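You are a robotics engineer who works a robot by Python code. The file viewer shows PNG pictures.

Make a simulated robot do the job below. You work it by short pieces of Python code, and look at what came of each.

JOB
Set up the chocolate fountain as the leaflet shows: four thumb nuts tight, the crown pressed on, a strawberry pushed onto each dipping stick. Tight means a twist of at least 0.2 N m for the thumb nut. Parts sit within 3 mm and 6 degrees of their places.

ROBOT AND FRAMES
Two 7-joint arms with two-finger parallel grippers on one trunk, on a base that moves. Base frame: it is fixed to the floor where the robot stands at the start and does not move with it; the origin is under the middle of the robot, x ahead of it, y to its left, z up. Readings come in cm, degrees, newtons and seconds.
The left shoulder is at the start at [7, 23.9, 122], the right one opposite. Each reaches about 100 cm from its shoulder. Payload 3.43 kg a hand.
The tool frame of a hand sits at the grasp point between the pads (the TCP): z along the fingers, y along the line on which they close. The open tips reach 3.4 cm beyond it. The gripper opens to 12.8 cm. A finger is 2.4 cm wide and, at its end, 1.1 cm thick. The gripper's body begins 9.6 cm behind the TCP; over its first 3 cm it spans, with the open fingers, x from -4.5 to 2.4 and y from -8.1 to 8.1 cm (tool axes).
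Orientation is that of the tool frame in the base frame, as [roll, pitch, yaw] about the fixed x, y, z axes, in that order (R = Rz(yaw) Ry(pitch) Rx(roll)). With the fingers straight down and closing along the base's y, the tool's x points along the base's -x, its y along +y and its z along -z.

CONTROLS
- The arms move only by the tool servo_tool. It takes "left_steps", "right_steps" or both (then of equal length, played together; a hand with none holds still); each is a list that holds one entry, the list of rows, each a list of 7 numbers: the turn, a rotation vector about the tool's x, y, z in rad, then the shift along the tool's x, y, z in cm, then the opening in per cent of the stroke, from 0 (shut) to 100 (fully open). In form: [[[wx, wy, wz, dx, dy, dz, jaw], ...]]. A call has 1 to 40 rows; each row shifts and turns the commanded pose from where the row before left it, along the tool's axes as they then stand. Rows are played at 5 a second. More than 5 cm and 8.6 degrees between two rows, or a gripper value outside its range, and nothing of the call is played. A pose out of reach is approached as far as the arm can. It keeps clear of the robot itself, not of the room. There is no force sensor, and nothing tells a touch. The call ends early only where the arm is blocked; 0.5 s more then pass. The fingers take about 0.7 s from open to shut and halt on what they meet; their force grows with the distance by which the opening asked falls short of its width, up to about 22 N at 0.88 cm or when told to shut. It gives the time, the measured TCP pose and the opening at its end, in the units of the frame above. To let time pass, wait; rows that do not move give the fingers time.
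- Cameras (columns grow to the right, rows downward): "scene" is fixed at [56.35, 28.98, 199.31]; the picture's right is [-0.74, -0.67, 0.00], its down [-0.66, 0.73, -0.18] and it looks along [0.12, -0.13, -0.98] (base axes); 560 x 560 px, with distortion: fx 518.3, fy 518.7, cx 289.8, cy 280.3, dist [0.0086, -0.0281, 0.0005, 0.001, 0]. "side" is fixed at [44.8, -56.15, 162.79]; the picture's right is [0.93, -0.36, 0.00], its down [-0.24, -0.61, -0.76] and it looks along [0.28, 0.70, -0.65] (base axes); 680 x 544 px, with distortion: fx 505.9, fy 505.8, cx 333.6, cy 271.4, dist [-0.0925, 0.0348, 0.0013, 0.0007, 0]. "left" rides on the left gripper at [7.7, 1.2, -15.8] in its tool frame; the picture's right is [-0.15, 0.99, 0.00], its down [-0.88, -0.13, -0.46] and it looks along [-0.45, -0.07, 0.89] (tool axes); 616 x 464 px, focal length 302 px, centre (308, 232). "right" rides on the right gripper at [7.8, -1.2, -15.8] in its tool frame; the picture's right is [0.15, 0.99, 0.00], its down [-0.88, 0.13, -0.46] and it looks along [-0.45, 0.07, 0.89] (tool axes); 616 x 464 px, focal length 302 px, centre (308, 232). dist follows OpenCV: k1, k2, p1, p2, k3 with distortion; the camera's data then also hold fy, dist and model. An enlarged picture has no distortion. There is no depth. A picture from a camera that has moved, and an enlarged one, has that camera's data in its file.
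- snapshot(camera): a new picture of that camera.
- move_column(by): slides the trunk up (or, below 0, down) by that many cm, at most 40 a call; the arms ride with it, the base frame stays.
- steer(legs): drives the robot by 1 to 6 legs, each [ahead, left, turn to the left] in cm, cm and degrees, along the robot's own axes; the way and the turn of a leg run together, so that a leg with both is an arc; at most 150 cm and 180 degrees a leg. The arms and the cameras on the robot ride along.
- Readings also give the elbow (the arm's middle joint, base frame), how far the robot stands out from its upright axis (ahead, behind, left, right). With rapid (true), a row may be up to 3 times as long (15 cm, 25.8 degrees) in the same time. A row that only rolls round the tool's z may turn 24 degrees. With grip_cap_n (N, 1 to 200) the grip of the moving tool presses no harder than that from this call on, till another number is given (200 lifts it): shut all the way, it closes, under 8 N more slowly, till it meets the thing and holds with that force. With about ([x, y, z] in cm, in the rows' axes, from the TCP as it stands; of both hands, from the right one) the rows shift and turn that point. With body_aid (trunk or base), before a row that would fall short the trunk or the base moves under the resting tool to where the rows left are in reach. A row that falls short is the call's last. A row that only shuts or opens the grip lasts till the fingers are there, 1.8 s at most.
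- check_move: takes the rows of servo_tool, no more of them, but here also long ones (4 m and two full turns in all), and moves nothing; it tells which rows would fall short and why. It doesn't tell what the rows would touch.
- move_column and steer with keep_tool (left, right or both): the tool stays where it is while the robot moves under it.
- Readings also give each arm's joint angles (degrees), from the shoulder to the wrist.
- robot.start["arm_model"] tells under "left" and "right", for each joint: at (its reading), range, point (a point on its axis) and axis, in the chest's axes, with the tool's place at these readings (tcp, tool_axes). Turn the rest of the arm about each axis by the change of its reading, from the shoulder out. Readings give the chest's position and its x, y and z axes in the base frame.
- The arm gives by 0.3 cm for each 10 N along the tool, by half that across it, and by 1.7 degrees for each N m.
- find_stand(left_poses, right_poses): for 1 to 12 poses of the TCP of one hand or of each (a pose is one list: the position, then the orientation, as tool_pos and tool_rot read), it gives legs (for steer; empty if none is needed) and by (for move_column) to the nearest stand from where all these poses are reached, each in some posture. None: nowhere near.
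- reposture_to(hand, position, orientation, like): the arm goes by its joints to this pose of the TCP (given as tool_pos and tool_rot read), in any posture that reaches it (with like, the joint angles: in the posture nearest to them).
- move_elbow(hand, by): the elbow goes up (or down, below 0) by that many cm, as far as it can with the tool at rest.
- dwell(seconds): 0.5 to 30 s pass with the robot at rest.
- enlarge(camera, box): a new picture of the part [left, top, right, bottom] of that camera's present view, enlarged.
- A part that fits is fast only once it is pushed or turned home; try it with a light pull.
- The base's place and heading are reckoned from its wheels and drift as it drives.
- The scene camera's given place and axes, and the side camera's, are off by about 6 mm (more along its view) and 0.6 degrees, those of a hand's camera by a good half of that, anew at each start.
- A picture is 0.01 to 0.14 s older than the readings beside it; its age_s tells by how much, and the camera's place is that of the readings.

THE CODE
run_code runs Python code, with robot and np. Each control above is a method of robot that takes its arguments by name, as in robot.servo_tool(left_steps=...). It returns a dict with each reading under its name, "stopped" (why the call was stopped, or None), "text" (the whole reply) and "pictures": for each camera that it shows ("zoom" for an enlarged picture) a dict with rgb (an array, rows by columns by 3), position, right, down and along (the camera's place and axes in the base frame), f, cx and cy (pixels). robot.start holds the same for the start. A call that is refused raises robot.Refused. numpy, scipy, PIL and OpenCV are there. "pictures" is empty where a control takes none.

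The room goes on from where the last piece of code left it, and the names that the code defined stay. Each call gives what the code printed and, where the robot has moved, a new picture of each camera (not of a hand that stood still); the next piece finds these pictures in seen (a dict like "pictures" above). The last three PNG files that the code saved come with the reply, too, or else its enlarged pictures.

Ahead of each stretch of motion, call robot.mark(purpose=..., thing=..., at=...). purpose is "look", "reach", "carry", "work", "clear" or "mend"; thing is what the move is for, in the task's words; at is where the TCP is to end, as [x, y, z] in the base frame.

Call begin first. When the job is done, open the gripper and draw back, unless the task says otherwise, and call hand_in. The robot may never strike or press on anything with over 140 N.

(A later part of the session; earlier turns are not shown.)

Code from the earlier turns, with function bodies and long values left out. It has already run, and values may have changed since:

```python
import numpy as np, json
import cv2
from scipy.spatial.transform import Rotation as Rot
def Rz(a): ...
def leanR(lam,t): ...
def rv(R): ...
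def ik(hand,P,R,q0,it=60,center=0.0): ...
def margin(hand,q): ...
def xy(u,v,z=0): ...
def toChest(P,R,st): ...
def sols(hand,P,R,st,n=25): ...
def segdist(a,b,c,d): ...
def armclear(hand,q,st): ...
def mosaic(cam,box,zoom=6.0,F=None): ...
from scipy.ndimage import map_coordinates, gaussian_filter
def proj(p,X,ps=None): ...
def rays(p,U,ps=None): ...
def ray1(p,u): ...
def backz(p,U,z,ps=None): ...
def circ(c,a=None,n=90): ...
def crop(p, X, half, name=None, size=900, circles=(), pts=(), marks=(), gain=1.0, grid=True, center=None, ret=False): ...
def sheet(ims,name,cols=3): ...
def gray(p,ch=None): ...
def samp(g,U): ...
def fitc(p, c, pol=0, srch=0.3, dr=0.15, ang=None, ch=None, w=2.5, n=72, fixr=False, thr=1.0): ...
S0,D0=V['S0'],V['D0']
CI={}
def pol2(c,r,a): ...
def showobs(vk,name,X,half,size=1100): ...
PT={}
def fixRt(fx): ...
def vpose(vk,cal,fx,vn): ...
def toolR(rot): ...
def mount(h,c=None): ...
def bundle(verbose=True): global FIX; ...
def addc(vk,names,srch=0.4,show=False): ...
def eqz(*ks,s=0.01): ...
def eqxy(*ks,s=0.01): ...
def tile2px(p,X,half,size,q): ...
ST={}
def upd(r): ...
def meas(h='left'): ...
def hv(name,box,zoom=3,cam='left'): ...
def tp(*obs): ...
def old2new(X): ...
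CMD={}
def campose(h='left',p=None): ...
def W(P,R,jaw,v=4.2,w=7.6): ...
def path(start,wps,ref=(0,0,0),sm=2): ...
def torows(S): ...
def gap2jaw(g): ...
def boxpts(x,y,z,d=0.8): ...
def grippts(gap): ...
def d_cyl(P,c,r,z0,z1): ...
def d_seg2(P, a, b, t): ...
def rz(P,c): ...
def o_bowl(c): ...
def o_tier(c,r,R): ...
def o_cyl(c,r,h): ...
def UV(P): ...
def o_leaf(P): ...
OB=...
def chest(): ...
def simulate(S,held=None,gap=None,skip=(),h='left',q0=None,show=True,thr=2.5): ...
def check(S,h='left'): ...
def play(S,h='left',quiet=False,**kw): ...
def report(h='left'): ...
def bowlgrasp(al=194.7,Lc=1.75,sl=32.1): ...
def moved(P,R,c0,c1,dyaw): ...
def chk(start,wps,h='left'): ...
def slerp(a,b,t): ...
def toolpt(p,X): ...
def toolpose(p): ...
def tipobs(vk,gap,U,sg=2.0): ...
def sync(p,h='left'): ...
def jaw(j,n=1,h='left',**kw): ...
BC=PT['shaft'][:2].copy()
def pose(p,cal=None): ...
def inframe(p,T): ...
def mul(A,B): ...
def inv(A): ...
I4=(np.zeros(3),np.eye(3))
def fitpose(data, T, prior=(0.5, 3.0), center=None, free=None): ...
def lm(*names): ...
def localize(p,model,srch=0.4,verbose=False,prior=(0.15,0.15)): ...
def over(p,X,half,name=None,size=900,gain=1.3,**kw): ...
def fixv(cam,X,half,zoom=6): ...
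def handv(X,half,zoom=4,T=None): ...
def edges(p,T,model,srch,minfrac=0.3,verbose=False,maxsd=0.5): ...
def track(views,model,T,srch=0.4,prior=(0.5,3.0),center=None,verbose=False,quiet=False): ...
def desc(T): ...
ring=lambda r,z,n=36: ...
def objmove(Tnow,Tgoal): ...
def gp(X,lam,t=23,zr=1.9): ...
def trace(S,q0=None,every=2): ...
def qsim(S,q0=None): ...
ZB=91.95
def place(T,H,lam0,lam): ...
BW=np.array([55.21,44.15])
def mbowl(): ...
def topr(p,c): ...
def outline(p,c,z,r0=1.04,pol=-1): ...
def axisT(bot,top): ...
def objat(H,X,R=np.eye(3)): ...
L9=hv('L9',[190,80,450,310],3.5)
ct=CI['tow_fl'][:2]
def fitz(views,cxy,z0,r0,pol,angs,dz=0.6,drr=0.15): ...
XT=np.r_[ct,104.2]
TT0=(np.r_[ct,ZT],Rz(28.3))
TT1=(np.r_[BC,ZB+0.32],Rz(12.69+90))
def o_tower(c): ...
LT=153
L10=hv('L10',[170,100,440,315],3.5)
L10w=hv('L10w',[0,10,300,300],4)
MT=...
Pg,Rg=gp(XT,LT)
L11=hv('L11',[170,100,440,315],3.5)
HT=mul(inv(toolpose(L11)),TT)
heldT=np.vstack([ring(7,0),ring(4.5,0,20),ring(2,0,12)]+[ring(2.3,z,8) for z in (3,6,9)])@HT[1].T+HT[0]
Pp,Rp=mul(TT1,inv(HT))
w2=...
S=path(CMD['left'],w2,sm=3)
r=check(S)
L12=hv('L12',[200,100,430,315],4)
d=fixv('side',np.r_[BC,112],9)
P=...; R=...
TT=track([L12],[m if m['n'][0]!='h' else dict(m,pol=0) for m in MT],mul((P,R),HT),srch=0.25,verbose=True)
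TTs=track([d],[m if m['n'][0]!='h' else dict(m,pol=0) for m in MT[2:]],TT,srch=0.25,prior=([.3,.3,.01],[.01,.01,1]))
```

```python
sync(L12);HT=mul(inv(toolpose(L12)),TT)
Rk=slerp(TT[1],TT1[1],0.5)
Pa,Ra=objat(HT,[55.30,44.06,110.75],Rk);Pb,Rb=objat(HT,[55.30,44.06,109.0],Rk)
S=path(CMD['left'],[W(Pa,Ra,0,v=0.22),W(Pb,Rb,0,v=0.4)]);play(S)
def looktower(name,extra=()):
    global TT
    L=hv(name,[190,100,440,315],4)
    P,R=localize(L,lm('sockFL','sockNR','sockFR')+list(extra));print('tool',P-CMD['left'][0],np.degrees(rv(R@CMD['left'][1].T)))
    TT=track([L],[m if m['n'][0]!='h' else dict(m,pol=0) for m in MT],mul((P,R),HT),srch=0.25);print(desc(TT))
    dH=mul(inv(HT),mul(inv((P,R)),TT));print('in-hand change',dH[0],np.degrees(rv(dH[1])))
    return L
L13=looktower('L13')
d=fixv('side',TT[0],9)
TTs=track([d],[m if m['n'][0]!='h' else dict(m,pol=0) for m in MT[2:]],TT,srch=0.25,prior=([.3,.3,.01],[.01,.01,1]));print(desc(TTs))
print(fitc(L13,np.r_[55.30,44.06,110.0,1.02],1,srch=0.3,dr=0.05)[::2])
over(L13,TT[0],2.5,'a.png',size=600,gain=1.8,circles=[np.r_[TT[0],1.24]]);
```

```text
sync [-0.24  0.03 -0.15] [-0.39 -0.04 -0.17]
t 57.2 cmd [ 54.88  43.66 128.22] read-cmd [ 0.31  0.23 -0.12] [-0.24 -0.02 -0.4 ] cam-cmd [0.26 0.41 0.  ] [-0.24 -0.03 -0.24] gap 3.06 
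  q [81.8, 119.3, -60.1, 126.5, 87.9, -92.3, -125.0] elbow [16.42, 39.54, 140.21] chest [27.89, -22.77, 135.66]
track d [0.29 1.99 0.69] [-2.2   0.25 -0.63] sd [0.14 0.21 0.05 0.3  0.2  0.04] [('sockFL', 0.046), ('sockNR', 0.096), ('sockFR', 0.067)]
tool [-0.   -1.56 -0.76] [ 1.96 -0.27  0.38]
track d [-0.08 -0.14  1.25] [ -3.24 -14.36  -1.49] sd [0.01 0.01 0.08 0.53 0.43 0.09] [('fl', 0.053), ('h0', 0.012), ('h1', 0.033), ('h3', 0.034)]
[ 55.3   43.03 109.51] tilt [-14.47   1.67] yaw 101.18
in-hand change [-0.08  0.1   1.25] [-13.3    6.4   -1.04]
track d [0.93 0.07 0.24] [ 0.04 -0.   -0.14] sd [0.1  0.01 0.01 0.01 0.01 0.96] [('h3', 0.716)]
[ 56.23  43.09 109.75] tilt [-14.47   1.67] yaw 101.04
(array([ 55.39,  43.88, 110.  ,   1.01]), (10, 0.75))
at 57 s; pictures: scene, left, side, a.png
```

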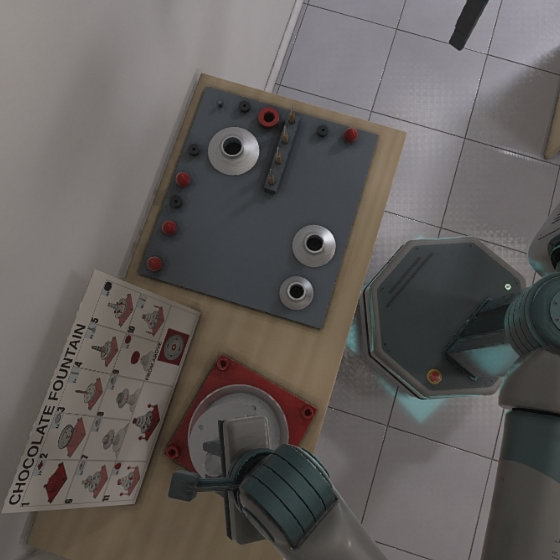

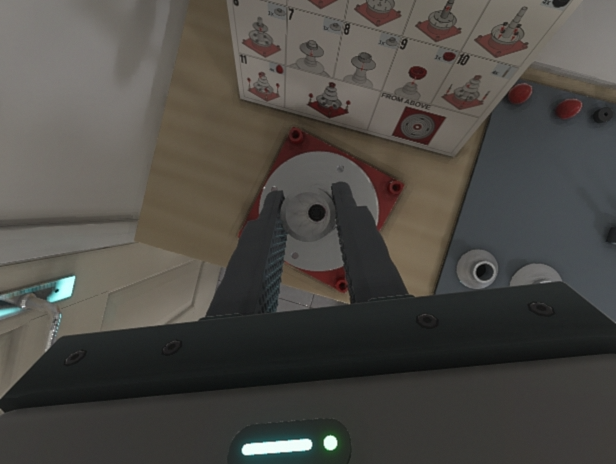

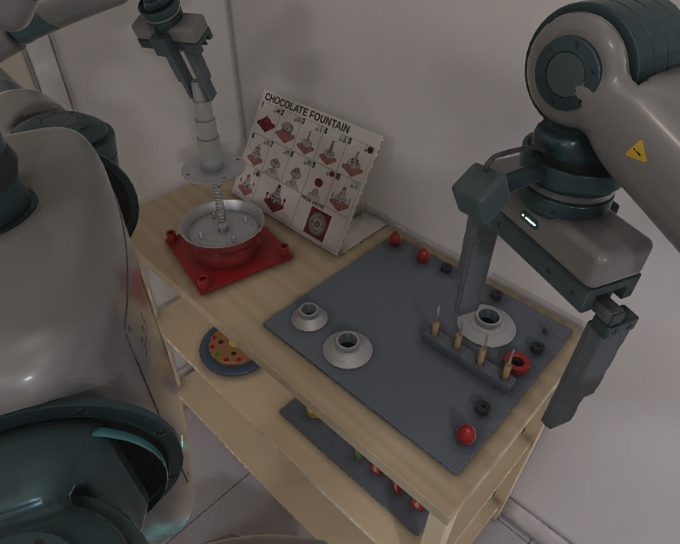

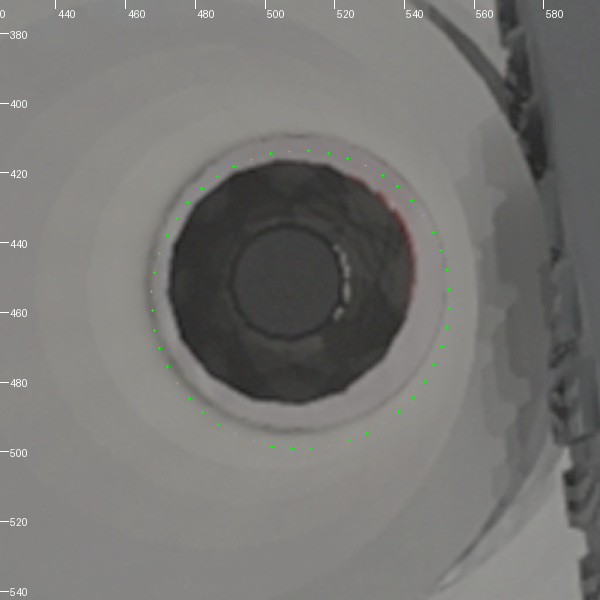

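```python
def mpts(p,T,model,ps=None):
    o,R=pose(p) if ps is None else ps;ps=(T[1].T@(o-T[0]),T[1].T@R);out=[];hh,ww=p['rgb'].shape[:2]
    for m in model:
        if 'cams' in m and p['cam'] not in m['cams']: continue
        c=np.array(m['c'],float);n=m.get('np',120 if c[3]>3 else (60 if c[3]>.7 else 32));ang=m.get('ang')
        if callable(ang): ang=ang(ps[0])
        a=np.linspace(0,360,n,endpoint=False) if ang is None else np.concatenate([np.linspace(x,y,max(4,int(n*(y-x)/360))) for x,y in ang])
        X=circ(c,a)
        if ((X-ps[0])@ps[1][:,2]).min()<3: continue
        U=proj(p,X,ps);Tn=proj(p,circ(c,a+0.5),ps)-U;N=np.c_[Tn[:,1],-Tn[:,0]];N/=np.linalg.norm(N,axis=1)[:,None]
        O=proj(p,circ(c+[0,0,0,0.01],a),ps)-U;N*=np.sign((N*O).sum(1))[:,None]
        ok=(U[:,0]>6)&(U[:,0]<ww-6)&(U[:,1]>6)&(U[:,1]<hh-6)
        if p['cam']=='left' and not m.get('nomask'): ok&=~fingermask(p)[np.clip(U[:,1].astype(int),0,hh-1),np.clip(U[:,0].astype(int),0,ww-1)]
        if ok.sum()>=6: out.append((m,X[ok],U[ok],N[ok]))
    return out
def fingermask(p):
    if '_fm' not in p:
        g=p['st']['left_finger_gap'];M=np.zeros(p['rgb'].shape[:2],np.uint8);ps=mount('left')
        parts=[boxpts((-1.2,1.2),(-.02,1.15),(0,3.42),5),boxpts((-1.25,1.25),(-.02,1.75),(-9,0.2),20)]
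        for b in parts:
            for sg in(1,-1):
                U=proj(p,(b+[0,g/2,0])*[1,sg,1],ps);cv2.fillConvexPoly(M,cv2.convexHull(U.astype(np.int32)),1)
        U=proj(p,boxpts((-2.4,2.45),(-6.5,6.5),(-11,-9.5),20),ps);cv2.fillConvexPoly(M,cv2.convexHull(U.astype(np.int32)),1)
        p['_fm']=cv2.dilate(M,np.ones((5,5),np.uint8))>0
    return p['_fm']
def grads(p,ch):
    k='_gr%s'%ch
    if k not in p:
        g=gray(p,ch);gy,gx=np.gradient(g);p[k]=(gx,gy)
    return p[k]
def gscore(p,m,U,N):
    gx,gy=grads(p,m.get('ch'));G_=samp(gx,U)*N[...,0]+samp(gy,U)*N[...,1]
    return np.abs(G_) if m['pol']==0 else G_*m['pol']
def track(views,model,T,srch=0.3,prior=(0.3,1.0),center=None,verbose=False,quiet=False,wins=(4,2.5,1.6,1.3)):
    c0=np.zeros(3) if center is None else np.array(center,float);sg=np.r_[np.broadcast_to(prior[0],3),np.radians(np.broadcast_to(prior[1],3))]
    def mk(x):
        Rd=Rot.from_rotvec(x[3:]).as_matrix();return mul(T,(x[:3]+c0-Rd@c0,Rd))
    x=np.zeros(6);PS=[pose(p) for p in views]
    for it,win in enumerate(wins):
        Tn=mk(x);A=[];b=[];w0=[];tag=[];Es=[]
        for p,ps in zip(views,PS):
            L=mpts(p,Tn,model,ps)
            if not L: continue
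            sh=np.zeros(2)
            if it==0 and srch>0:
                dep=np.mean([np.linalg.norm(Tn[1]@X.mean(0)+Tn[0]-ps[0]) for m,X,U,N in L]);r=srch*p['f']/dep;gs=np.arange(-r,r+.01,max(1,r/14))
                SH=np.array(np.meshgrid(gs,gs)).reshape(2,-1).T;sc=0
                for m,X,U,N in L:
                    Gs=np.max([gscore(p,m,U[None]+SH[:,None]+k*N[None],N[None]) for k in(-1,0,1)],0);sc=sc+np.tanh(Gs/4).sum(1)/np.sqrt(len(U))
                sh=SH[(sc-0.02*sc.max()*(np.linalg.norm(SH,axis=1)/r)**2).argmax()]
            for m,X,U,N in L:
                ts=np.arange(-win-.5,win+.51,.25);Gs=gscore(p,m,(U+sh)[:,None]+N[:,None]*ts[None,:,None],N[:,None])
                Gs=gaussian_filter(Gs,(0,1.2));k=Gs[:,2:-2].argmax(1)+2;i=np.arange(len(U));y0,y1,y2=Gs[i,k-1],Gs[i,k],Gs[i,k+1]
                ok=(y1>m.get('thr',0.8))&(y1>=y0)&(y1>=y2)
                if ok.sum()<max(6,0.25*len(U)): continue
                e=(ts[k]+0.25*np.clip(0.5*(y0-y2)/np.minimum(y0-2*y1+y2,-1e-6),-1,1)+N@sh)[ok];X,U,N=X[ok],U[ok],N[ok]
                J=np.array([((proj(p,X@mk(x+d)[1].T+mk(x+d)[0],ps)-U)*N).sum(1)/d.sum() for d in np.eye(6)*1e-4]).T
                Es.append((p,U+N*e[:,None]))
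                if m.get('freer',m['c'][3]<0.7) and len(e)>0.75*m.get('np',32): e=e-e.mean();J=J-J.mean(0)
                A.append(J);b.append(e);w0.append(np.full(len(e),min(1,8/len(e))/m.get('sg',0.45)**2));tag+=[(p['cam'][:2]+':'+m.get('n',''))]*len(e)
        if not A: print('track: nothing');return T
        A=np.vstack(A);b=np.concatenate(b);w0=np.concatenate(w0);dx=np.zeros(6);tag=np.array(tag)
        for k in range(12):
            r=b-A@dx;s_=max(0.6,win*0.6*0.7**k);w=w0/(1+(r/s_)**2) if k else w0
            Hh=A.T@(A*w[:,None])+np.diag(1/sg**2);dx=np.linalg.solve(Hh,A.T@(w*b)-x/sg**2)
        x=x+dx
    r=b-A@dx;sd=np.sqrt(np.diag(np.linalg.inv(Hh)));sd[3:]=np.degrees(sd[3:]);Tn=mk(x)
    for p,E in Es: p.setdefault('_E',[]).append(E)
    if not quiet: print('track d',T[1]@x[:3],np.degrees(T[1]@x[3:]),'sd',sd,' '.join('%s %d/%.2f'%(t,(tag==t).sum(),np.median(np.abs(r[tag==t]))) for t in dict.fromkeys(tag)))
    return Tn
def setpose(p,P,R):
    mo,mR=mount('left');p['_ps']=(P+R@mo,R@mR);p.pop('_E',None)
def localize(p,model,srch=0.45,prior=(0.18,0.2),verbose=False,quiet=False,guess=None):
    # start from the mean of the readings and the commanded pose
    st=p['st'];Pr,Rr=np.array(st['left_tool_pos']),toolR(st['left_tool_rot']);Pc,Rc=campose('left',p)
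    P=(Pr+Pc)/2-RB;R=slerp(Rr,Rc,0.5)
    if guess is not None: P=(P+guess)/2
    setpose(p,P,R);ps=pose(p)
    T=track([p],model,I4,srch,prior,center=P,quiet=quiet);p['_ps']=mul(inv(T),ps);return toolpose(p)
RB=np.array([0.18,0.12,0.03])
def msock(*ks):
    out=[]
    for k in ks: out+=[dict(n=k[4:],c=CI[k].copy(),pol=-1,ch='red',thr=0.7,sg=0.6),dict(n=k[4:]+'i',c=CI[k]*[1,1,1,0]+[0,0,0,SRI],pol=1,ch=0,thr=0.7,sg=0.6,freer=True,np=40)]
    return out
for k in('sockFL','sockNL','sockFR'): print(k,fitc(L9,CI[k]-[0,0,0,.4],1,srch=0.03,dr=0.1,ch=0,w=1.5)[::2])
SRI=0.78
MT=[dict(n='topI',c=np.array([0,0,19.45,1.24]),pol=0,thr=0.5),dict(n='fl',c=np.array([0,0,.34,7.0]),pol=0),dict(n='bore',c=np.array([0,0,0,1.24]),pol=0,thr=2,cams=[])]+[dict(n='h%d'%i,c=np.r_[pol2([0,0],5.8,90*i),.34,.4],pol=0) for i in range(4)]
def looktower(L,extra=()):
    global TT
    P,R=localize(L,msock('sockFL','sockNR','sockFR','sockNL')+list(extra),guess=CMD['left'][0]);print('tool',P-CMD['left'][0],np.degrees(rv(R@CMD['left'][1].T)))
    TT=track([L],MT,mul((P,R),HT),srch=0.15,prior=(0.15,0.4));print(desc(TT))
    dH=mul(inv(HT),mul(inv((P,R)),TT));print('in-hand change',dH[0],np.degrees(rv(dH[1])))
looktower(L13)
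TTs=track([d],MT[3:],TT,srch=0.25,prior=([.3,.3,.01],[.01,.01,1]));print(desc(TTs))
print(fitc(L13,np.r_[55.30,44.06,110.0,1.02],1,srch=0.3,dr=0.05)[::2])
over(L13,TT[0],9,'a.png',size=900,gain=1.3);
```

```text
sockFL (array([63.08, 56.4 , 89.52,  0.67]), (72, 0.11))
sockNL (array([43.03, 51.91, 89.52,  0.67]), (72, 0.15))
sockFR (array([67.68, 36.29, 89.52,  0.77]), (59, 0.49))
track d [-0.01  0.09  0.17] [ 0.   -0.08 -0.25] sd [0.09 0.09 0.03 0.13 0.13 0.03] le:FL 36/0.19 le:FLi 33/0.32 le:NR 28/0.53 le:NRi 24/0.74 le:FR 35/0.53 le:FRi 27/0.69
tool [ 0.06  0.02 -0.22] [-0.24  0.05 -0.07]
track d [ 0.01 -0.    0.08] [ 0.04 -0.03  0.02] sd [0.   0.   0.02 0.02 0.02 0.04] le:topI 49/0.39 le:fl 46/0.28 le:h0 12/0.37 le:h1 32/0.28 le:h3 23/0.33
[ 55.36  43.99 108.86] tilt [0.02 0.44] yaw 102.58
in-hand change [-0.01 -0.01  0.08] [-0.04 -0.03  0.02]
track d [-0.01  0.08  0.  ] [ 0.   -0.   -0.09] sd [0.02 0.01 0.01 0.01 0.01 0.08] si:h1 25/0.17 si:h2 28/0.21 si:h3 32/0.19
[ 55.35  44.07 108.86] tilt [0.02 0.43] yaw 102.49
(array([ 55.33,  44.07, 110.  ,   1.02]), (68, 0.41))
at 57 s; pictures: a.png
```

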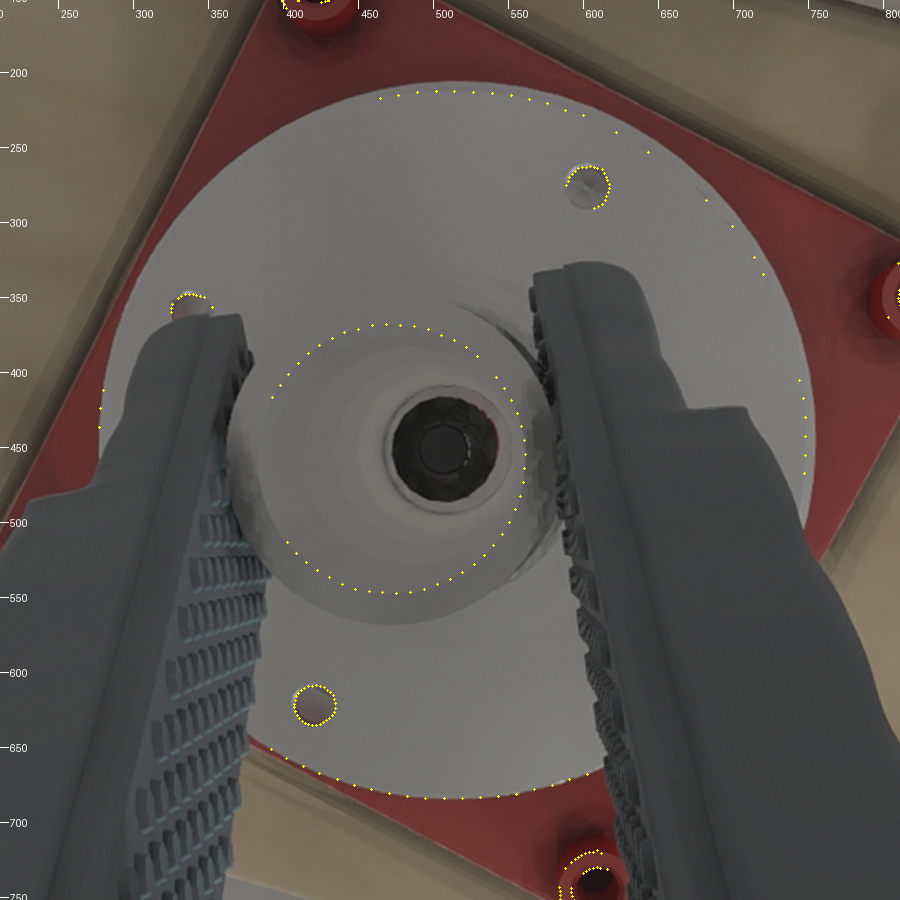

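```python
SRI=0.67
def msock(*ks):
    out=[]
    for k in ks: out+=[dict(n=k[4:],c=CI[k].copy(),pol=-1,ch='red',thr=0.7,sg=0.7),dict(n=k[4:]+'i',c=np.r_[CI[k][:2],CI[k][2]-0.1,SRI],pol=1,ch=0,thr=0.7,sg=0.6,freer=True,np=40)]
    return out
sync(L13);TT=(np.array([55.355,44.04,108.86]),TT[1]);HT=mul(inv(toolpose(L13)),TT)
Pa,Ra=objat(HT,[55.32,44.10,104],slerp(TT[1],TT1[1],0.6));Pb,Rb=objat(HT,[55.32,44.14,94.9],TT1[1])
S=path(CMD['left'],[W(Pa,Ra,0,v=1.2),W(Pb,Rb,0,v=1.4)]);play(S)
L14=hv('L14',[165,75,465,315],4)
looktower(L14,mbowl())
d=fixv('side',TT[0],9);s=fixv('scene',TT[0],9)
TTs=track([d,s],MT[1:],TT,srch=0.2,prior=([.3,.3,.2],[.2,.2,1]));print(desc(TTs),desc(TT1))
sheet([over(L14,TT[0],12,size=700),over(d,TT[0],9,size=700)],'a.png')
```

```text
sync [ 0.06  0.02 -0.22] [-0.24  0.05 -0.07]
t 60.1 cmd [ 54.9   43.63 114.04] read-cmd [0.28 0.35 0.02] [0.17 0.02 0.25] cam-cmd [0.38 0.29 0.14] [ 0.26 -0.09  0.25] gap 3.06 
  q [81.6, 121.4, -85.8, 131.4, 70.5, -73.0, -118.0] elbow [14.84, 39.17, 138.68] chest [27.89, -22.76, 135.64]
track d [-0.03  0.05 -0.06] [ 0.01 -0.01 -0.14] sd [0.03 0.03 0.01 0.06 0.06 0.02] le:FL 37/0.08 le:FLi 40/0.15 le:FR 39/0.18 le:FRi 40/0.20 le:NL 48/0.20 le:NLi 40/0.21 le:rim 87/0.16 le:rimI 87/0.13
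tool [0.11 0.05 0.08] [ 0.2  -0.03  0.39]
track d [-0.   -0.03 -0.01] [0.05 0.04 0.  ] sd [0.   0.   0.02 0.02 0.02 0.04] le:topI 50/0.44 le:fl 80/0.28 le:h0 15/0.33 le:h1 32/0.33 le:h3 29/0.35
[55.43 44.22 94.97] tilt [ 0.01 -0.25] yaw 103.08
in-hand change [-0.03  0.01 -0.01] [ 0.03 -0.05 -0.  ]
track d [ 0.   -0.03 -0.  ] [ 0.04  0.07 -0.02] sd [0.01 0.   0.01 0.07 0.08 0.05] si:fl 104/0.49 si:h1 32/0.23 si:h2 32/0.14 si:h3 32/0.18 sc:fl 62/0.60 sc:h0 14/0.58 sc:h2 11/0.31 sc:h3 32/0.14
[55.43 44.2  94.97] tilt [ 0.08 -0.29] yaw 103.06 [55.32 44.14 92.27] tilt [0. 0.] yaw 102.69
at 60 s; pictures: scene, left, side, a.png
```

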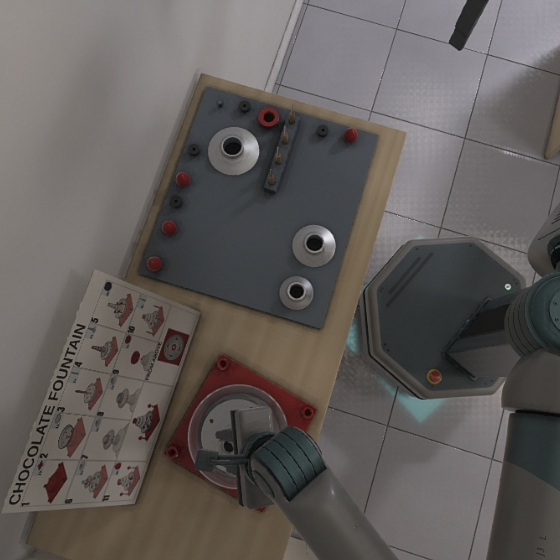

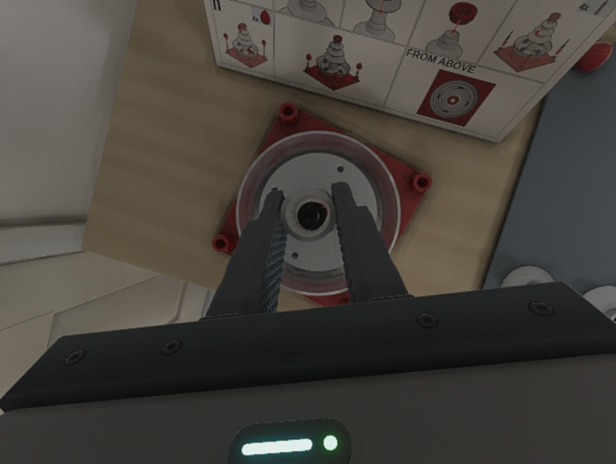

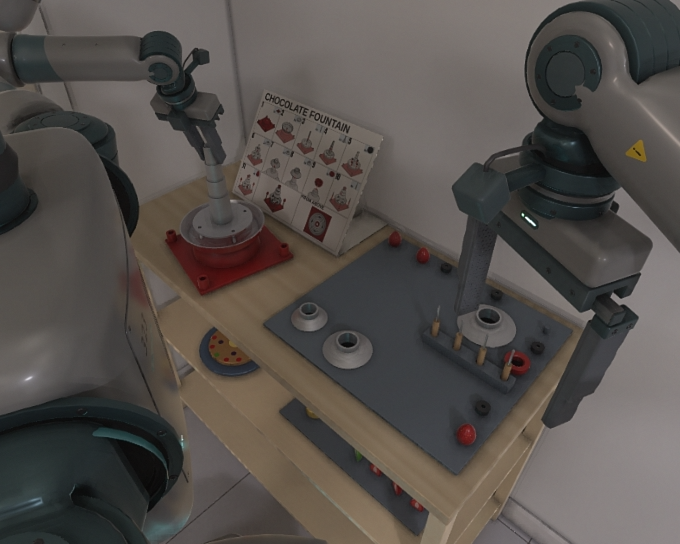

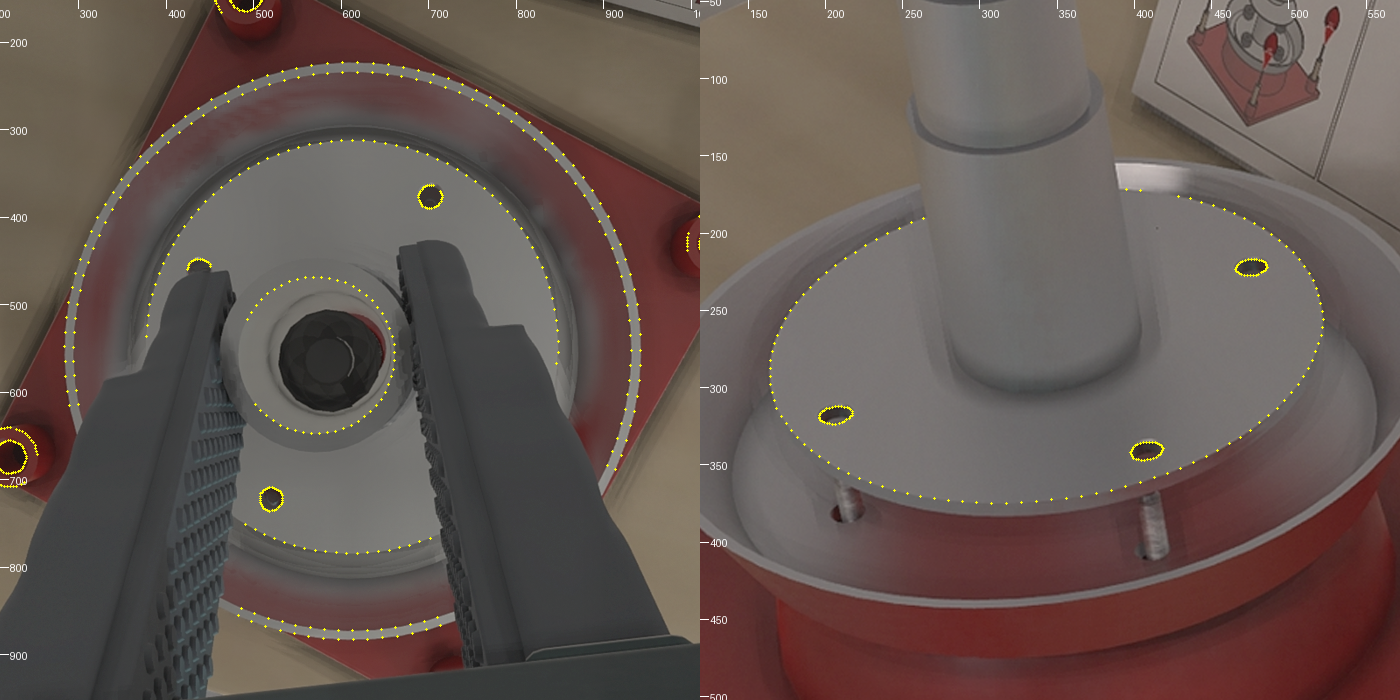

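```python
sync(L14);TT=(np.array([55.43,44.21,94.97]),TT[1]);HT=mul(inv(toolpose(L14)),TT)
Rk=Rz(-0.35)@slerp(TT[1],Rz(103.07),0.4)
Pa,Ra=objat(HT,[55.32,44.14,94.55],Rk);Pb,Rb=objat(HT,[55.32,44.14,93.6],Rk);Pc_,Rc_=objat(HT,[55.32,44.14,92.12],Rk)
S=path(CMD['left'],[W(Pa,Ra,0,v=0.2),W(Pb,Rb,0,v=0.3),W(Pc_,Rc_,0,v=0.45)]);play(S)
L15=hv('L15',[165,75,465,315],4)
looktower(L15,mbowl())
d=fixv('side',TT[0],9)
sheet([over(L15,TT[0],12,size=700),over(d,TT[0],9,size=700)],'a.png')
```

```text
sync [0.11 0.05 0.08] [ 0.2  -0.03  0.39]
t 62.5 cmd [ 54.9   43.64 111.27] read-cmd [0.34 0.27 0.3 ] [-0.11 -0.15 -0.4 ] cam-cmd [0.39 0.37 0.33] [-0.2  -0.18 -0.37] gap 3.06 
  q [81.6, 121.1, -90.5, 130.9, 67.3, -69.4, -117.4] elbow [14.89, 38.95, 138.63] chest [27.87, -22.73, 135.69]
track d [ 0.1   0.04 -0.11] [-0.04 -0.11 -0.19] sd [0.02 0.02 0.01 0.06 0.05 0.02] le:FL 37/0.09 le:FLi 40/0.16 le:FR 45/0.18 le:FRi 40/0.23 le:NL 50/0.21 le:NLi 40/0.26 le:rim 81/0.14 le:rimI 90/0.13
tool [-0.    0.06  0.25] [-0.11 -0.06 -0.2 ]
track d [-0.02  0.03  0.03] [ 0.04  0.05 -0.22] sd [0.   0.   0.02 0.02 0.02 0.05] le:topI 47/0.37 le:fl 78/0.39 le:h0 14/0.72 le:h1 25/0.43 le:h3 21/0.38
[55.32 44.19 92.39] tilt [ 0.   -0.07] yaw 102.31
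in-hand change [0.03 0.01 0.03] [ 0.04 -0.05 -0.22]
at 62 s; pictures: scene, left, side, a.png
```

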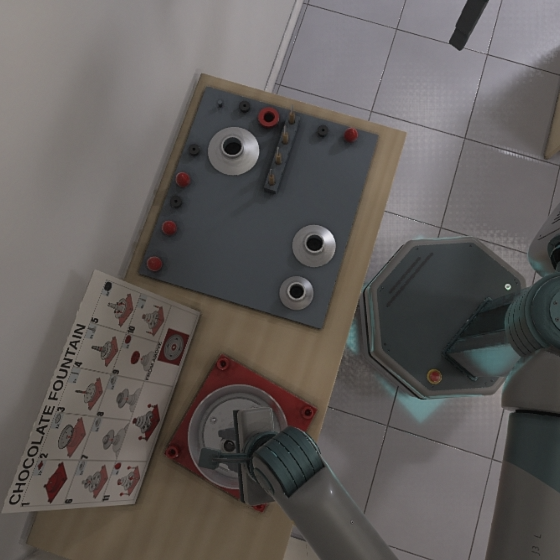

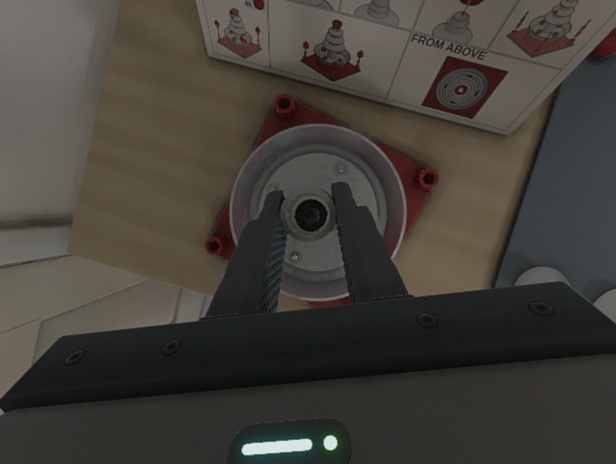

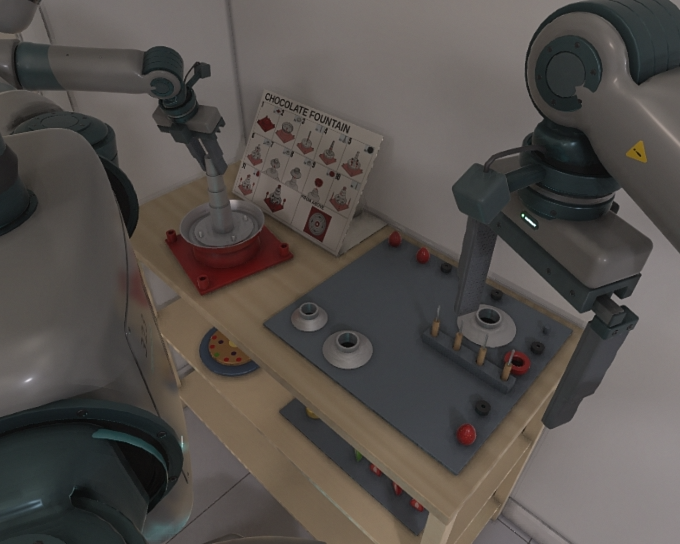

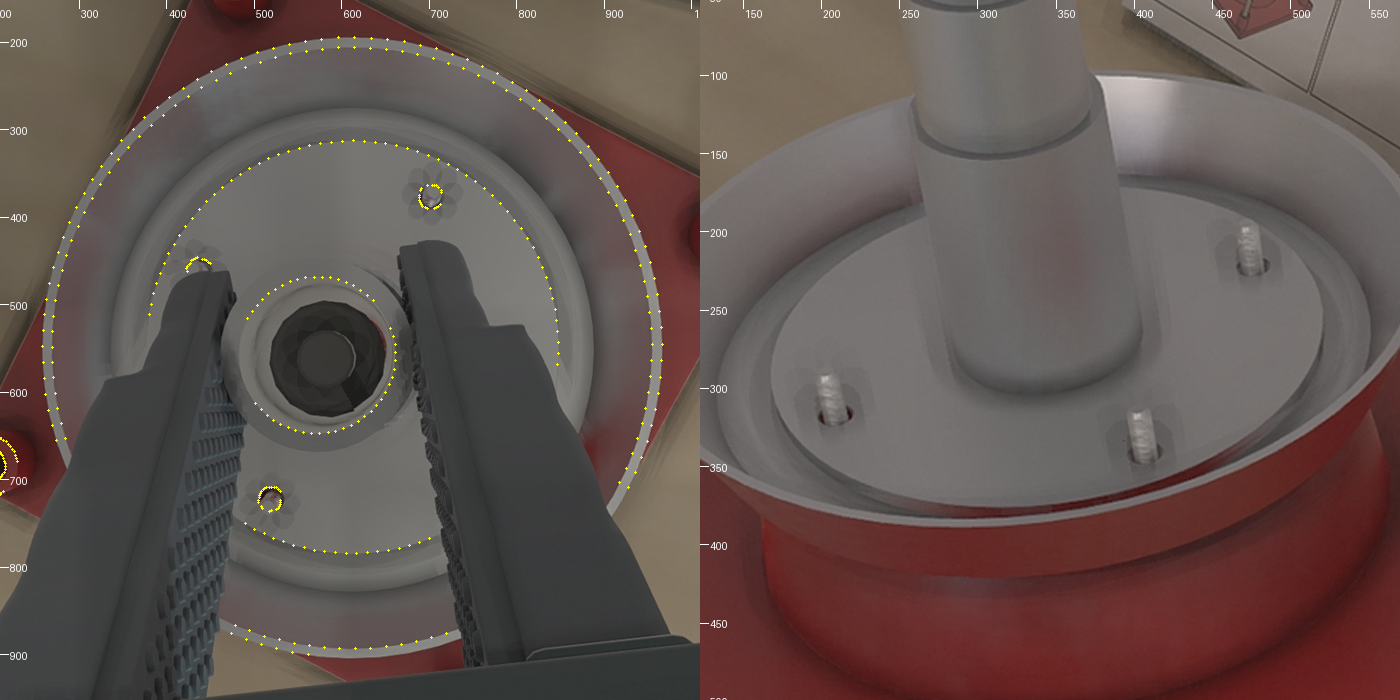

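```python
sync(L15);ZF=92.73;CT=np.array([55.32,44.17])
OB['tower']=o_tower([*CT,ZF-.34]);OB['bowl']=o_bowl([*BW,ZB]);OB.pop('aug');OB.pop('shaft');OB.pop('base')
STUD=[PT['stud%d'%i][:2].copy() for i in range(4)];PHI=[12.69,102.69,192.69,282.69]
TN=24;REFN=np.array([-0.3,0,3.4])   # tip edge point on the nut's axis
def npose(xy_,ztip,lam,flip=False,t=None):
    R=leanR(lam,TN if t is None else t);P=np.r_[xy_[:2],ztip]-R@REFN
    return P,(R@Rz(180) if flip else R)
def arcw(xy_,z0,z1,l0,l1,j,flip=False,step=8.0,w=8.0):
    n=int(np.ceil(abs(l1-l0)/step));return [W(*npose(xy_,z0+(z1-z0)*k/n,l0+(l1-l0)*k/n,flip),j,w=w) for k in range(1,n+1)]
qb=np.array(ST['left_joint angles'])
for i,flip in((3,False),(0,False),(1,False),(2,False)):
    phi=PHI[i];print('=== stud',i,flip)
    l0=phi+60;l0u=l0 if i in(2,3) else l0+360
    # get there from the present posture by a high sweep
    P,R,_=CMD['left'];lam0=227
    w=[W(*npose(BC+12*np.array([np.cos(np.radians(l)),np.sin(np.radians(l))]),112,l,flip),20) for l in np.linspace(lam0,l0u,6)]+[W(*npose(STUD[i],ZF+.8,l0,flip),22)]
    S=path(CMD['left'],w);Q,bad,mm,sp=qsim(S);q=Q[-1];print(' arrive',round(bad,1),q.round().astype(int),mm.round().astype(int))
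    for cyc in range(3):
        S=path(S[-1],arcw(STUD[i],ZF+.8,ZF+.8,l0,l0-120,22.7,flip)+arcw(STUD[i],ZF+.8,ZF+.8,l0-120,l0,22.7,flip),sm=0)
        if cyc==2: simulate(S,q0=q,skip=['stud%d'%i],thr=1.5)
        Q,bad,mm,sp=qsim(S,q);q=Q[-1];print(' cyc',round(bad,1),Q[len(Q)//2].round().astype(int),q.round().astype(int),mm.round().astype(int),sp.round().astype(int))
```

```text
sync [-0.    0.06  0.25] [-0.11 -0.06 -0.2 ]
=== stud 3 False
 arrive 5.1 [  77   89 -106  109   82  -87    5] [76 15 41  0 75  0 55]
 cyc 0.0 [  67  108 -110  133   34  -52  -88] [  79   89 -107  109   82  -87    5] [91 39 36 10 82 27 84] [2 2 1 3 4 6 8]
 cyc 0.0 [  68  108 -111  133   34  -53  -88] [  80   89 -108  109   82  -87    5] [90 39 35 10 82 27 84] [2 2 1 3 4 6 8]
rows 30 ikerr 0.00 margins [89 39 34 10 82 27 83] qend [  81   89 -110  109   82  -87    5] elbow [ 38.  44. 134.] 
  near: [('fing', 'bowl', 0.3, 15), ('fing', 'tower', 0.44, 0)]
 cyc 0.0 [  69  108 -112  133   35  -53  -89] [  81   89 -110  109   82  -87    5] [89 39 34 10 82 27 83] [2 2 1 3 4 6 8]
=== stud 0 False
 arrive 4.7 [  80   91 -110   76  118  -76   49] [75 15 37  0 46  0 55]
 cyc 0.0 [  83   87 -111  104   71  -85  -26] [  80   91 -110   76  118  -76   49] [ 87  56  36  40  46  28 123] [0 2 0 3 4 2 6]
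 cyc 0.0 [  83   88 -111  104   71  -85  -26] [  80   91 -110   76  118  -76   49] [ 87  56  36  40  46  28 123] [0 1 0 3 4 2 6]
rows 30 ikerr 0.00 margins [ 87  56  36  40  46  28 123] qend [  80   91 -110   76  118  -76   49] elbow [ 37.  44. 134.] 
  near: [('fing', 'bowl', 0.24, 0), ('fing', 'tower', 0.44, 0)]
 cyc 0.0 [  83   88 -111  104   71  -85  -26] [  80   91 -110   76  118  -76   49] [ 87  56  36  40  46  28 123] [0 1 0 3 4 2 6]
=== stud 1 False
 arrive 4.3 [ 108  123 -122   98   95  -57  135] [62 12 25  0 54  0 36]
 cyc 0.0 [ 115   94 -142   76  105  -86   21] [ 108  123 -122   98   95  -57  135] [53 24  5 46 54 29 37] [ 1  2  2  3  4  3 10]
 cyc 0.0 [ 115   94 -142   76  105  -86   21] [ 108  123 -122   98   95  -57  135] [53 24  5 46 54 29 37] [ 1  2  2  3  4  3 10]
rows 30 ikerr 0.00 margins [53 24  5 46 54 29 37] qend [ 108  123 -122   98   95  -58  135] elbow [ 15.  38. 127.] 
  near: [('fing', 'bowl', 0.35, 0), ('fing', 'tower', 0.44, 0)]
 cyc 0.0 [ 115   94 -142   76  105  -86   21] [ 108  123 -122   98   95  -58  135] [53 24  5 46 54 29 37] [ 1  2  2  3  4  3 10]
=== stud 2 False
 arrive 5.3 [  71  112 -114  132   37  -62  -66] [88 15 33  0 91 26 55]
 cyc 0.0 [   4  113  -79  103    9   27 -139] [  79  114 -119  132   38  -65  -70] [ 70  28  28  12 126  50  33] [9 2 4 3 5 8 8]
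 cyc 0.0 [  -4  114  -75  103   18   28 -147] [  90  116 -125  132   39  -69  -76] [ 62  25  22  12 114  46  25] [13  2  7  3  6  9  8]
rows 30 ikerr 0.02 margins [52 23 18 12 93 42  5] qend [ 100  120 -129  132   40  -73  -82] elbow [ 16.  39. 130.] 
  near: [('fing', 'bowl', 0.41, 15), ('fing', 'tower', 0.44, 2)]
 cyc 0.0 [ -14  116  -71  103   31   31 -158] [ 100  120 -129  132   40  -73  -82] [52 23 18 12 93 42  5] [28  3 14  3  9 16 12]
at 62 s; pictures: none, as the robot has not moved
```

```python
def nutphase(views,c,ztop,Rc=1.29):
    best=[]
    for ph in np.arange(0,30,1.0):
        sc=0
        for p in views:
            vs=np.array([[*pol2(c,Rc,ph+30*k),ztop] for k in range(13)]);g=gray(p)
            for a,b in zip(vs[:-1],vs[1:]):
                X=a+(b-a)*np.linspace(0.02,.98,7)[:,None];n=np.r_[(a+b)[:2]/2-np.array(c[:2]),0];n/=np.linalg.norm(n)
                sc+=np.abs((samp(g,proj(p,X+.025*n))-samp(g,proj(p,X-.025*n))).mean())**.5
        best.append(sc)
    return np.arange(0,30,1.0)[np.argmax(best)],np.round(np.array(best)/max(best),2)
NPH={}
for k in('nut1','nut2','nut3','nut4'):
    NPH[k],sc=nutphase([S0,D0,L10w if k!='nut4' else L10],CI[k],88.34);print(k,'vertex at',NPH[k],sc.min())
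def go(wps,start=None,held=None,gap=None,skip=(),sm=2,ref=(0,0,0),do=True,thr=2.0,**kw):
    S=path(start or CMD['left'],wps,ref=ref,sm=sm);q=simulate(S,held,gap,skip,thr=thr)
    t=robot.check_move(left_steps=[torows(S)[:40]])['text'];print(t)
    if do:
        assert 'every row' in t;play(S,**kw)
    return S,q
sheet([crop(L10,CI['nut4'][:3],2,size=400,gain=2,marks=[[*pol2(CI['nut4'],1.29,NPH['nut4']+30*k),88.34] for k in range(12)])]+[crop(S0,CI[n][:3],2,size=400,gain=2,marks=[[*pol2(CI[n],1.29,NPH[n]+30*k),88.34] for k in range(12)]) for n in('nut1','nut2','nut3')],'a.png',4)
def flatlam(k,want):   # lean whose closing line is normal to a flat
    f=NPH[k]+15;return f+30*np.round((want-f)/30)
P,R,_=CMD['left'];lam=flatlam('nut4',165);print(lam)
Pg,Rg=npose(CI['nut4'],87.45,lam)
w=[W(P+[0,0,4.5],R,gap2jaw(4.6),v=2.2),W(P+[5,-4,6.5],slerp(R,Rg,.1),gap2jaw(4.4)),W([77,17,112],slerp(R,Rg,.6),33),W([84,-11,102],slerp(R,Rg,.95),30),W(Pg+[0,0,6],Rg,gap2jaw(3.8)),W(Pg+[0,0,2.5],Rg,gap2jaw(3.6),v=1.8)]
S,q=go(w,start=(P,R,gap2jaw(4.4)),do=False)
```

```text
nut1 vertex at 26.0 0.89
nut2 vertex at 6.0 0.85
nut3 vertex at 24.0 0.87
nut4 vertex at 11.0 0.89
176.0
rows 25 ikerr 0.01 margins [88 26 54  6 90 25 53] qend [ 66  24 -93 108  41 -83 -95] elbow [ 71.  15. 119.] 
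  near: [('fing', 'tower', 0.1, 3), ('fing', 'nut4', 1.37, 25), ('fing', 'sb4', 1.88, 25)]
every row is in reach
at 62 s; pictures: scene, side, a.png
```

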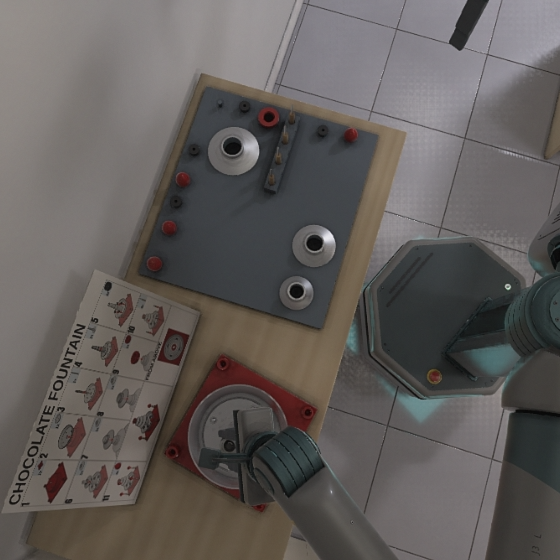

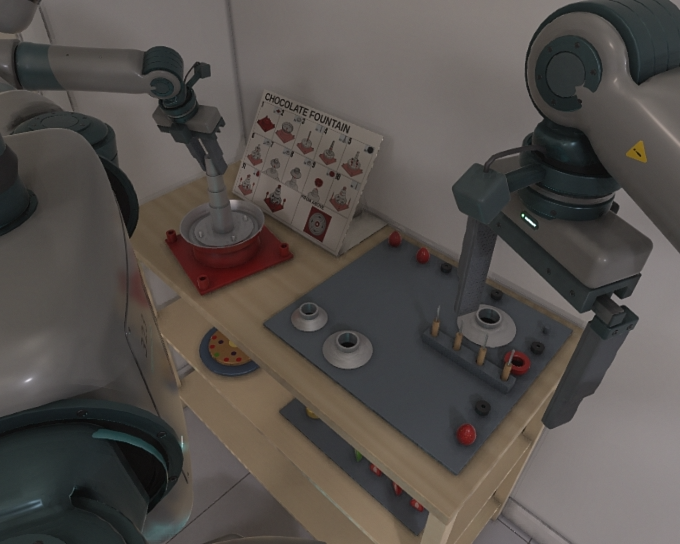

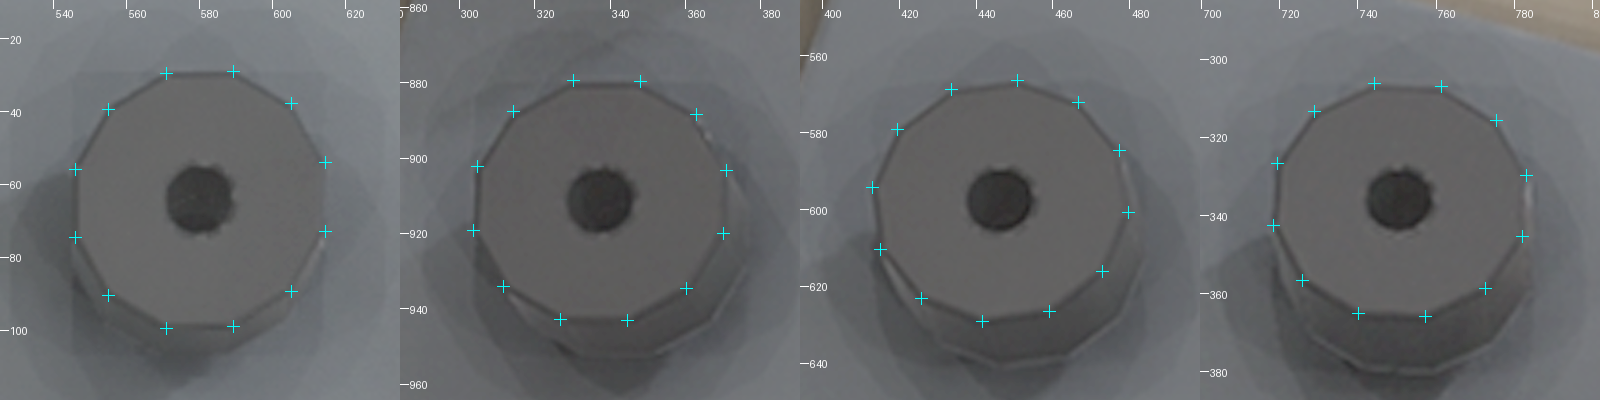

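```python
w=[W(P+[0,0,5.8],R,gap2jaw(4.6),v=2.2),W(P+[6,-5,7],slerp(R,Rg,.1),gap2jaw(4.4)),W([77,17,112],slerp(R,Rg,.6),33),W([84,-11,102],slerp(R,Rg,.95),30),W(Pg+[0,0,6],Rg,gap2jaw(3.8)),W(Pg+[0,0,2.2],Rg,gap2jaw(3.6),v=1.6)]
robot.mark(purpose='clear',thing='tower',at=(P+[0,0,5.8]).round(1).tolist())
jaw(gap2jaw(4.4))
robot.mark(purpose='reach',thing='thumb nut',at=Pg.round(1).tolist())
S,q=go(w)
def mnut(c,ph=None): return [dict(n='hole',c=np.r_[c[:3],0.33],pol=1,thr=0.5,freer=False,np=48)]
L16=hv('L16',[150,60,470,310],3.5)
P,R=localize(L16,mnut(CI['nut4'])+lm('cr_O'),guess=CMD['left'][0],prior=(0.15,0.12));print('tool',P-CMD['left'][0],np.degrees(rv(R@CMD['left'][1].T)))
over(L16,CI['nut4'][:3],8,'a.png')
```

```text
gap 4.38 None
rows 26 ikerr 0.02 margins [88 26 55  6 89 25 53] qend [ 65  24 -92 108  40 -83 -96] elbow [ 71.  15. 118.] 
  near: [('fing', 'tower', 0.45, 0), ('fing', 'nut4', 1.11, 26), ('fing', 'sb4', 1.76, 26)]
every row is in reach
t 69.7 cmd [ 85.97 -18.41  92.88] read-cmd [ 0.18  0.17 -0.65] [ 0.08 -0.11 -0.06] cam-cmd [ 0.28  0.2  -0.46] [ 0.05 -0.02 -0.03] gap 3.55 
  q [65.2, 24.1, -93.5, 108.7, 39.8, -82.2, -95.0] elbow [71.21, 15.49, 118.41] chest [27.96, -23.09, 135.56]
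track d [-0.2 -0.2  0.4] [-0.01 -0.05  0.09] sd [0.01 0.01 0.03 0.11 0.12 0.03] le:hole 38/0.53 le:cr_O 28/0.15
tool [ 0.23  0.23 -0.7 ] [ 0.08 -0.01 -0.13]
at 70 s; pictures: scene, left, side, a.png
```

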